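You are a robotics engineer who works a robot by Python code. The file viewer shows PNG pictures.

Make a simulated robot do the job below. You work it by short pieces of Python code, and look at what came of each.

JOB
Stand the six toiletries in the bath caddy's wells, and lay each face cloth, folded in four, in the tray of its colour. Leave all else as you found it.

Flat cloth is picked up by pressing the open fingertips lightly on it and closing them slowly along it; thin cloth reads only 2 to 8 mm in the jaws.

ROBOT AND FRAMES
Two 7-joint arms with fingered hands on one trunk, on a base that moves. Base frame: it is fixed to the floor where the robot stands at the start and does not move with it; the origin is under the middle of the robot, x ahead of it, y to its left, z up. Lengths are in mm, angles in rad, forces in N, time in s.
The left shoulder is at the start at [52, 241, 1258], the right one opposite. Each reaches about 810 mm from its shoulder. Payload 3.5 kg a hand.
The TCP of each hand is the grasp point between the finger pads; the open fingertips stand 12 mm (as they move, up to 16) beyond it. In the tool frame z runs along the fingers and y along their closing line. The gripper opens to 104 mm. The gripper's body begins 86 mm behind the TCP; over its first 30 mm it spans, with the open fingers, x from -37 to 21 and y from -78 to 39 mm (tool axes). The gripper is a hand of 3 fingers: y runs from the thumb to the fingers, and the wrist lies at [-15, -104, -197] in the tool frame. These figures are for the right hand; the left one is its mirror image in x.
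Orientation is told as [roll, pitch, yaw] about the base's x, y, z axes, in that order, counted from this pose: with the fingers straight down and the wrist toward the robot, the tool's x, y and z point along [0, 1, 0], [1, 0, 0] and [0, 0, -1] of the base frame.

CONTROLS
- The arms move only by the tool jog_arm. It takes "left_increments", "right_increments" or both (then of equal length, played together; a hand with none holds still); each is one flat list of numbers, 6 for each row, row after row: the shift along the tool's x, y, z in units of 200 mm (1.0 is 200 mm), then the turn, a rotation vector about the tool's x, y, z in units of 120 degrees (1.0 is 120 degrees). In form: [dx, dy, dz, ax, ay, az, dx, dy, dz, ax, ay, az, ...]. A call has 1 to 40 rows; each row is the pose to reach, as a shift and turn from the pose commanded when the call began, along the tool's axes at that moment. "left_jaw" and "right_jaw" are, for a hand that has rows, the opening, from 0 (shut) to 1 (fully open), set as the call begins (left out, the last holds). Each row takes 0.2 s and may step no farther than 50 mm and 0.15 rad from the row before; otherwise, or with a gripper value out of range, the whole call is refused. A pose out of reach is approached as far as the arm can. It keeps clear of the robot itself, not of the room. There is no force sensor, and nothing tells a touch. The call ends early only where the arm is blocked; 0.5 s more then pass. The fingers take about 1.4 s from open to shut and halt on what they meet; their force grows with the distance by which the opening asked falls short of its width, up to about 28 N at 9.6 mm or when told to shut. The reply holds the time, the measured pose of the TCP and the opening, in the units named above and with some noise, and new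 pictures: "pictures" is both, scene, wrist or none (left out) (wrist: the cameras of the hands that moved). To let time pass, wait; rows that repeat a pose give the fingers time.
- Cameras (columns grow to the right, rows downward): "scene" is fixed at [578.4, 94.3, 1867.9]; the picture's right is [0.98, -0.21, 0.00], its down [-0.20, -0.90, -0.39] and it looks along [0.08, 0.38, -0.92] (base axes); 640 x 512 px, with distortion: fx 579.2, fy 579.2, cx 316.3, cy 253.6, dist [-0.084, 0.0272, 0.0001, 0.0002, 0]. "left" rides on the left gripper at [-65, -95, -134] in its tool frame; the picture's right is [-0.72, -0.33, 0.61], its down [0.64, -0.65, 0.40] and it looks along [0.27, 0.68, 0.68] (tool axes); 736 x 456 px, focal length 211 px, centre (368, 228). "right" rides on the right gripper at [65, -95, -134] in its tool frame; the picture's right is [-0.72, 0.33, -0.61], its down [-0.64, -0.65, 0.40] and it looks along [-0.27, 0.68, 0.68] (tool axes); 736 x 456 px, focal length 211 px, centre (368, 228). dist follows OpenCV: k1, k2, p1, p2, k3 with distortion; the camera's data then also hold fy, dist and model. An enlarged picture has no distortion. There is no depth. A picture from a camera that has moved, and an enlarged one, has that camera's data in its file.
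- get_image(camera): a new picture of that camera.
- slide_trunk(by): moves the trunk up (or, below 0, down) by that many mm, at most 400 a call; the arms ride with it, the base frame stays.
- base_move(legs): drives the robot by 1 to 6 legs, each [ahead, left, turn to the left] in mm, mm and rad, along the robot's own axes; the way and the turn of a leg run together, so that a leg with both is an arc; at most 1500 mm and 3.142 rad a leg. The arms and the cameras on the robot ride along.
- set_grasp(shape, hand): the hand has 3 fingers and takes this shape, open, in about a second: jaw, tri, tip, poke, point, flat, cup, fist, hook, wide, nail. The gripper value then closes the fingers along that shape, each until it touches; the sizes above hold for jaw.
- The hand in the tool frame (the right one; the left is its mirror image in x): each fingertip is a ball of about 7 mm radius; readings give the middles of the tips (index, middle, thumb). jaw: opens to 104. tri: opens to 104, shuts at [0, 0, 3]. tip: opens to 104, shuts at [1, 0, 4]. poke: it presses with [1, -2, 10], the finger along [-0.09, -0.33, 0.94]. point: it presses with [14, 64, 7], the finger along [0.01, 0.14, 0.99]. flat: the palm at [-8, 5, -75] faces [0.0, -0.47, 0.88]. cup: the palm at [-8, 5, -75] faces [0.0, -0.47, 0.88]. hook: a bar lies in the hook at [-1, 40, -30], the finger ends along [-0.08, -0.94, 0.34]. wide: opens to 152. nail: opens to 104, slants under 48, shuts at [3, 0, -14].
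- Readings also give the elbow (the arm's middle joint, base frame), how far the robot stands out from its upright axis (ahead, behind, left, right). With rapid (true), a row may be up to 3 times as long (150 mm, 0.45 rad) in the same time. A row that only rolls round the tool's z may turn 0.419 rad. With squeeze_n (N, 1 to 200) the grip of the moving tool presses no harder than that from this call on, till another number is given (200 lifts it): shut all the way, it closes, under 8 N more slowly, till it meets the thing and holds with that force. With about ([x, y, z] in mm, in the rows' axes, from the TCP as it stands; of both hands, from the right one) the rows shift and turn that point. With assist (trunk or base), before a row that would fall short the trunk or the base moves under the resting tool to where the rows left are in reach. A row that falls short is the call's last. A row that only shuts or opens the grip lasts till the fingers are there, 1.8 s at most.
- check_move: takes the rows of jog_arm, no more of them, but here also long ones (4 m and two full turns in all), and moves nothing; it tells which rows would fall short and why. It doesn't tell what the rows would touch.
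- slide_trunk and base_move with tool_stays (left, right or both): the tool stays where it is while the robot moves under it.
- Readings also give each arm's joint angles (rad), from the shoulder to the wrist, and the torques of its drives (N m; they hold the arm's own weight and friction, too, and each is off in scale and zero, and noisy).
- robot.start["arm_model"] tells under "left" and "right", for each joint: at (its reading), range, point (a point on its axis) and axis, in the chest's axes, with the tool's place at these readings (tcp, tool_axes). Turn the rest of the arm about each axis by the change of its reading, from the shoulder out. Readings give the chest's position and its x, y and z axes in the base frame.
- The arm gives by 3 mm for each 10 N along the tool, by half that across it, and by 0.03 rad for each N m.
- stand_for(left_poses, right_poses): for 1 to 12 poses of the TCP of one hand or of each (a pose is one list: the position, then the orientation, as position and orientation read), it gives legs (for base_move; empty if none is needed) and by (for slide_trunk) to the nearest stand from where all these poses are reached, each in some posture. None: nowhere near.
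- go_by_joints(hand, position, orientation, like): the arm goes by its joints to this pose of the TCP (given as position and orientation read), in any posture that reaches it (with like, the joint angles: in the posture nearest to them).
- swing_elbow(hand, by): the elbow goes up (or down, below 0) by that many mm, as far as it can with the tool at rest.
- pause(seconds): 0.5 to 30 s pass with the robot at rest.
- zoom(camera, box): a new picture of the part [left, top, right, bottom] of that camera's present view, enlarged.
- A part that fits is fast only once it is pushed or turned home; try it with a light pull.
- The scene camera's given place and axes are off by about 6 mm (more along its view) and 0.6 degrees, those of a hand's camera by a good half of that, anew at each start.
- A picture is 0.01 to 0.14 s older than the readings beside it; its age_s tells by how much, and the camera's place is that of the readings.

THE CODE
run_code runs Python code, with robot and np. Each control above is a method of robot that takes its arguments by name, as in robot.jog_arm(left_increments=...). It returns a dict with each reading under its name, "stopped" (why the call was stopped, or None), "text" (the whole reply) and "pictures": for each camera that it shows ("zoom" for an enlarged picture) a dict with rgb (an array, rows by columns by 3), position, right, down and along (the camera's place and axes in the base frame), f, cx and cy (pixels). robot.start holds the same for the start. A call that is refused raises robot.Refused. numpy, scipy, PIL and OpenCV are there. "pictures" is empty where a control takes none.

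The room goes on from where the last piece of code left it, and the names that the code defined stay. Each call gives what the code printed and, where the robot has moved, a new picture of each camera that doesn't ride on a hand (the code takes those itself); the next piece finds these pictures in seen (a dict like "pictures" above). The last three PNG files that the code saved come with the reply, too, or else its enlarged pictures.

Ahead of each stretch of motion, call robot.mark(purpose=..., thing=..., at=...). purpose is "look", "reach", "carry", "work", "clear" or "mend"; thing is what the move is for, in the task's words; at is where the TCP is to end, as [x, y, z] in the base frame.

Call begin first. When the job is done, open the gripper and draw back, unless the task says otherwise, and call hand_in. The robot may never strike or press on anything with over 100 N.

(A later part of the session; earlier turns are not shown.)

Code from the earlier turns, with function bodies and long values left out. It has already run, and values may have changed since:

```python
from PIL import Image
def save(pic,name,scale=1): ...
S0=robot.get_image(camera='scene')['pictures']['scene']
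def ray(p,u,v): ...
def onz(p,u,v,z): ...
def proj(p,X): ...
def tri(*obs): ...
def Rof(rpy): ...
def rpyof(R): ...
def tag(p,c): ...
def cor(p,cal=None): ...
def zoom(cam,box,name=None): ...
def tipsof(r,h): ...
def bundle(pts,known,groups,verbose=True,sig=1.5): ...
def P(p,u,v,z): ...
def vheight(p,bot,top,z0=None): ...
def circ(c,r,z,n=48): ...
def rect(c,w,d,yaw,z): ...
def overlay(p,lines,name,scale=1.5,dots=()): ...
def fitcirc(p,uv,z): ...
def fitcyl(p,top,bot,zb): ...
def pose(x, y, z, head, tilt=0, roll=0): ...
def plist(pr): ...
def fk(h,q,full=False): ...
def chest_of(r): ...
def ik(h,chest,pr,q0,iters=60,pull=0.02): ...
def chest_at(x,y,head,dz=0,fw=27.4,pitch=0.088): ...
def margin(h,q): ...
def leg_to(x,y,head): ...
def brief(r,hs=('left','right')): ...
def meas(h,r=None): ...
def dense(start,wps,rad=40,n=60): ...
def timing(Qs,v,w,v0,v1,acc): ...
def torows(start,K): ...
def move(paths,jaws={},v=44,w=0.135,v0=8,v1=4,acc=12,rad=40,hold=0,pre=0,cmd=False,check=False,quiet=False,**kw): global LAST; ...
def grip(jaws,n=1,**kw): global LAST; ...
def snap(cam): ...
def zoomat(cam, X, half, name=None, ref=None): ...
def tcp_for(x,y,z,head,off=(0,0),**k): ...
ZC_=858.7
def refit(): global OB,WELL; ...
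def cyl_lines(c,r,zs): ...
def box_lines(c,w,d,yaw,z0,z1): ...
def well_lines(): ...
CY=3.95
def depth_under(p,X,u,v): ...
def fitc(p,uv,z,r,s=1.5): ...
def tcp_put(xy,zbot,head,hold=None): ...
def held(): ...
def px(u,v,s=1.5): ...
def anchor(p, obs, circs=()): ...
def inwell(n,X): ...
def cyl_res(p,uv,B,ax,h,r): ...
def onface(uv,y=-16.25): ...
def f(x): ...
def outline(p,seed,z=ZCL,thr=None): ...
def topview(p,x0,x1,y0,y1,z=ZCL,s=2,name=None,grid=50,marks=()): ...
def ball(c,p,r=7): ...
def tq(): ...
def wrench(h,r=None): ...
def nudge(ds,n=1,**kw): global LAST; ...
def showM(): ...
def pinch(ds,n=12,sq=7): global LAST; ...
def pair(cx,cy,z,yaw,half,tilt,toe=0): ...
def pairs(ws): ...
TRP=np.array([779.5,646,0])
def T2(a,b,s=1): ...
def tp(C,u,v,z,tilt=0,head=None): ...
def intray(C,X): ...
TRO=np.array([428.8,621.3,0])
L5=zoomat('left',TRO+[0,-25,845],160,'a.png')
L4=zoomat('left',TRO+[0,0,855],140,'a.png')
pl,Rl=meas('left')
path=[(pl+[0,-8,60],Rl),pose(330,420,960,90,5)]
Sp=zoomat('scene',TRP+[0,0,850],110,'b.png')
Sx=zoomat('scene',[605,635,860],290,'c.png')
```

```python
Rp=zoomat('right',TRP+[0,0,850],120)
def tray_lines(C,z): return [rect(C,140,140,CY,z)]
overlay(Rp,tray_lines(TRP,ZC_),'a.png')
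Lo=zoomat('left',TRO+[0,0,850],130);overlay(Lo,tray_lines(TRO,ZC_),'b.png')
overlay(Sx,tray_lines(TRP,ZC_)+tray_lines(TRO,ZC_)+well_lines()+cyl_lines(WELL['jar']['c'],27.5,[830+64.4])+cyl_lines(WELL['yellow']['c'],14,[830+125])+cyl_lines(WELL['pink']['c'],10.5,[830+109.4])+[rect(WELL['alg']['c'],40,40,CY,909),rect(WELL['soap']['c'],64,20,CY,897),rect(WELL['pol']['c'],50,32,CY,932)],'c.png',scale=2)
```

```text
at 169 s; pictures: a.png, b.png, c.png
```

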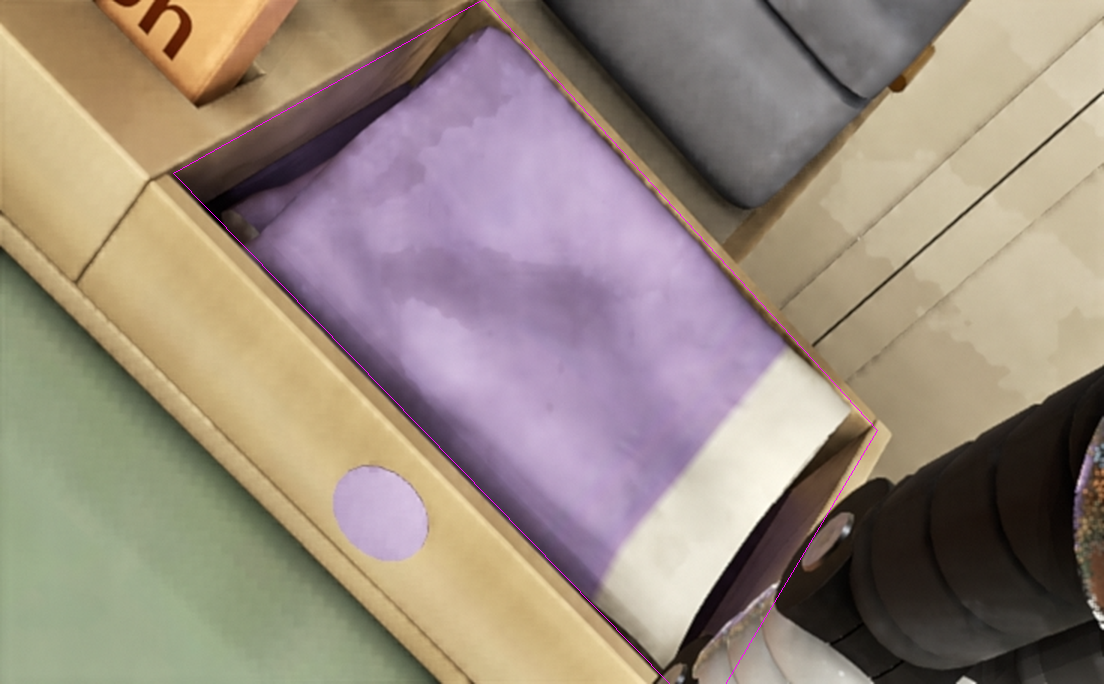

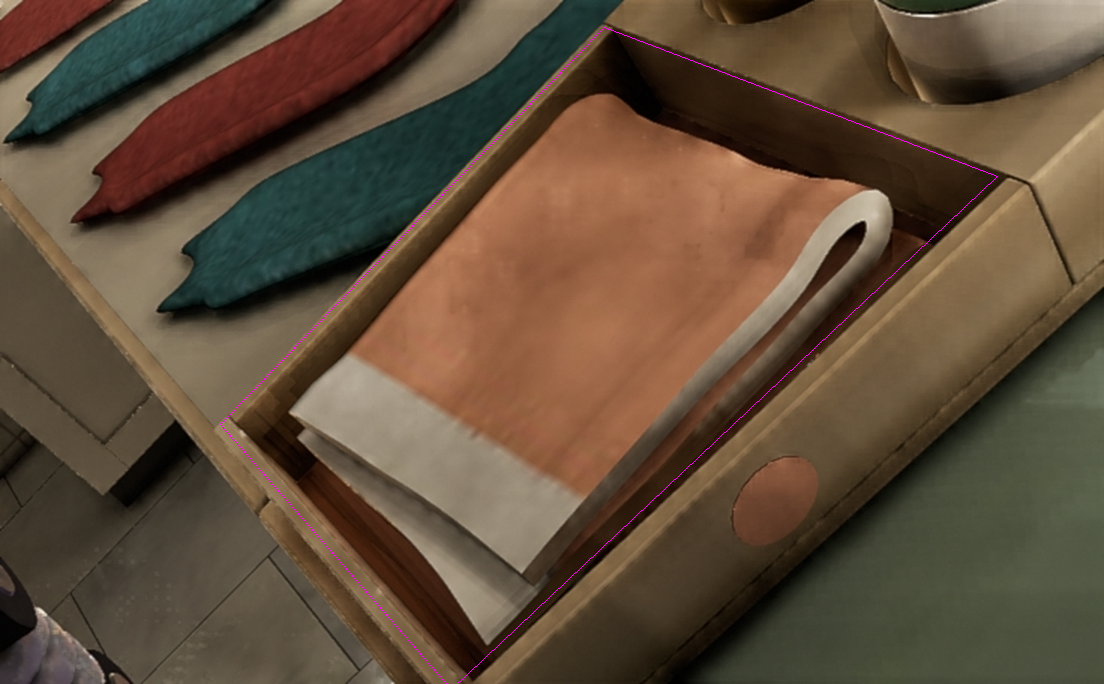

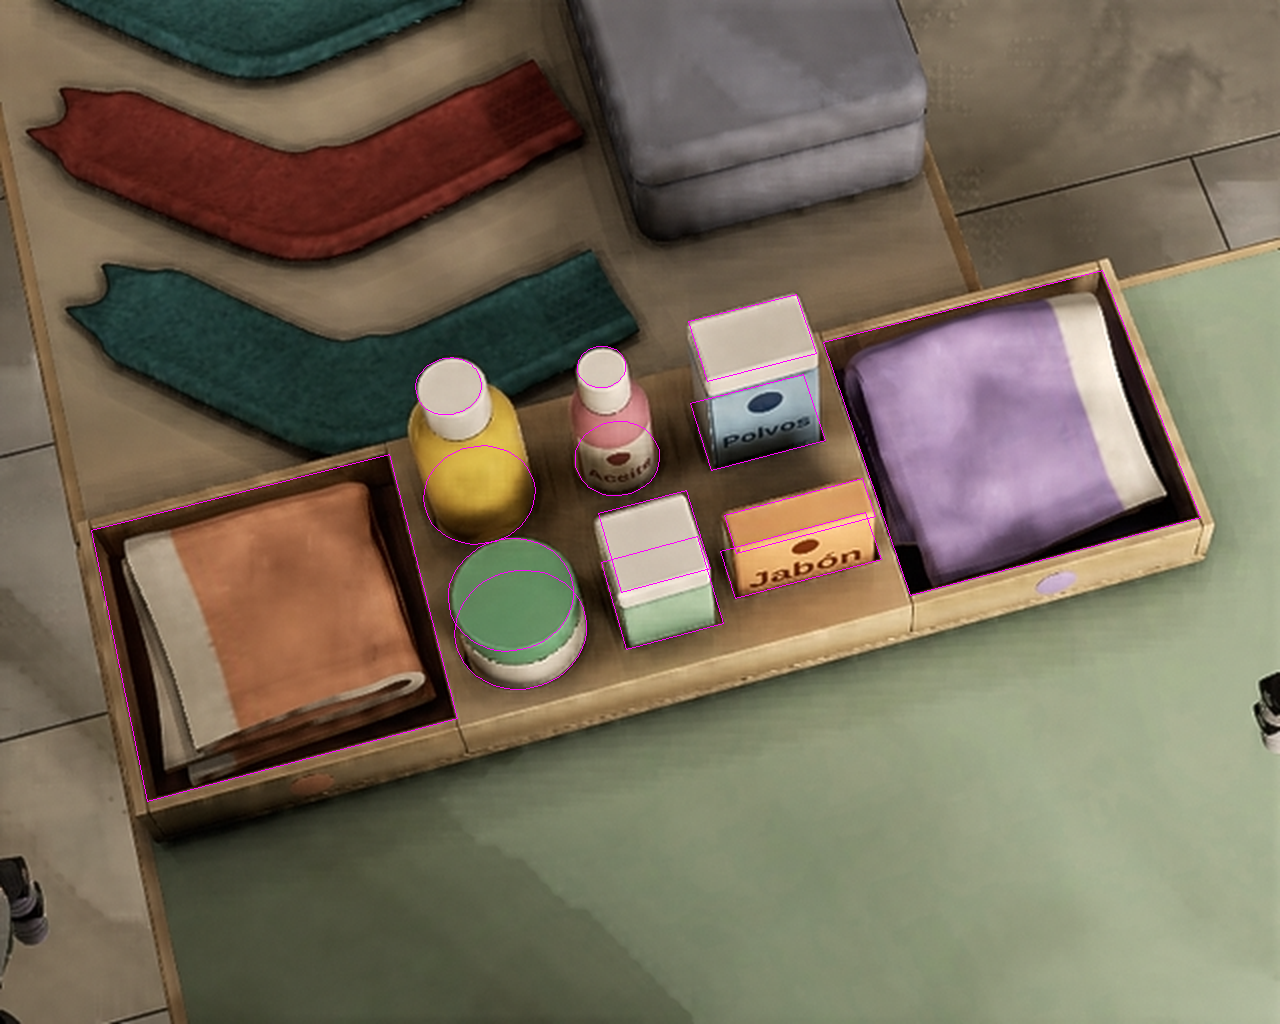

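```python
for nm,a,b in (('hem at fold',(783,347),(374,71)),('far right',(851,408),(440,63)),('hem near',(597,592),(483,359))):
    X,e=tri((cor(Rp),*px(*a)),(cor(Sp),*b));print(nm,intray(TRP,X),np.round(e,1))
topview(Sp,695,865,560,730,z=850,name='a.png',s=4)
S9=snap('scene')
Image.fromarray(np.hstack([S0['rgb'],S9['rgb']])).save('b.png')
```

```text
hem at fold [ 38.4  61.2 859.6] [0.5 0.5]
far right [ 59.8  54.2 865.5] [0.7 0.7]
hem near [ 40.2 -53.5 850.1] [0.6 0.6]
at 169 s; pictures: a.png, b.png
```

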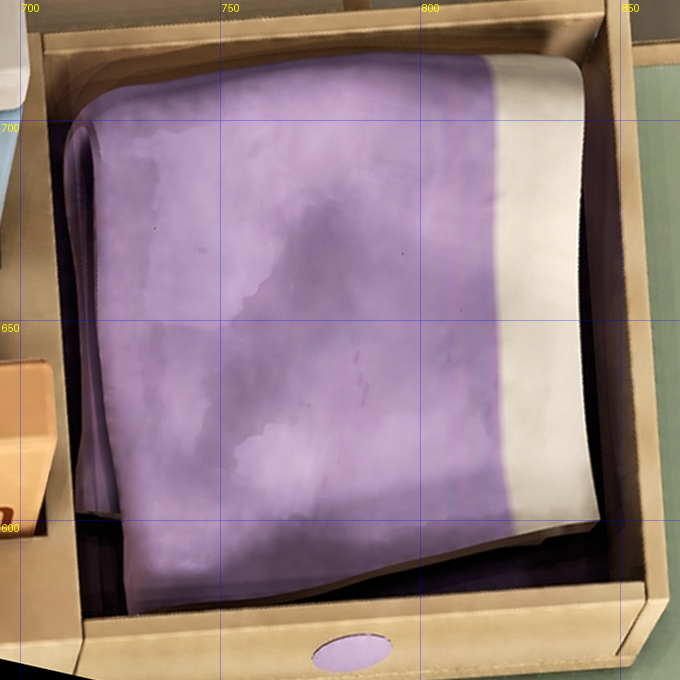

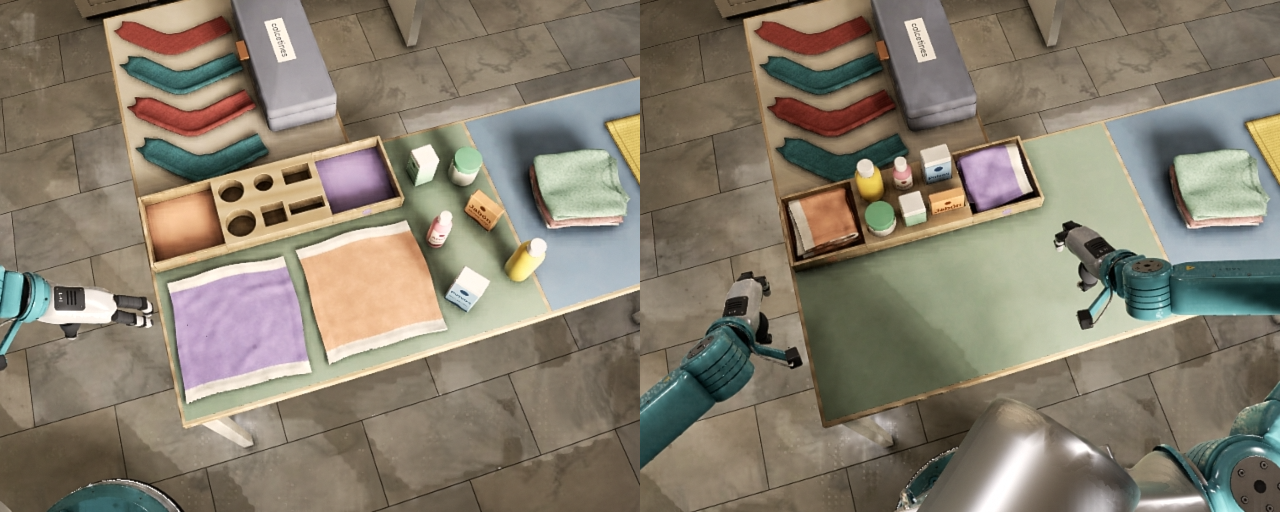

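Request:
hand_in()

```text
Handed in.
```

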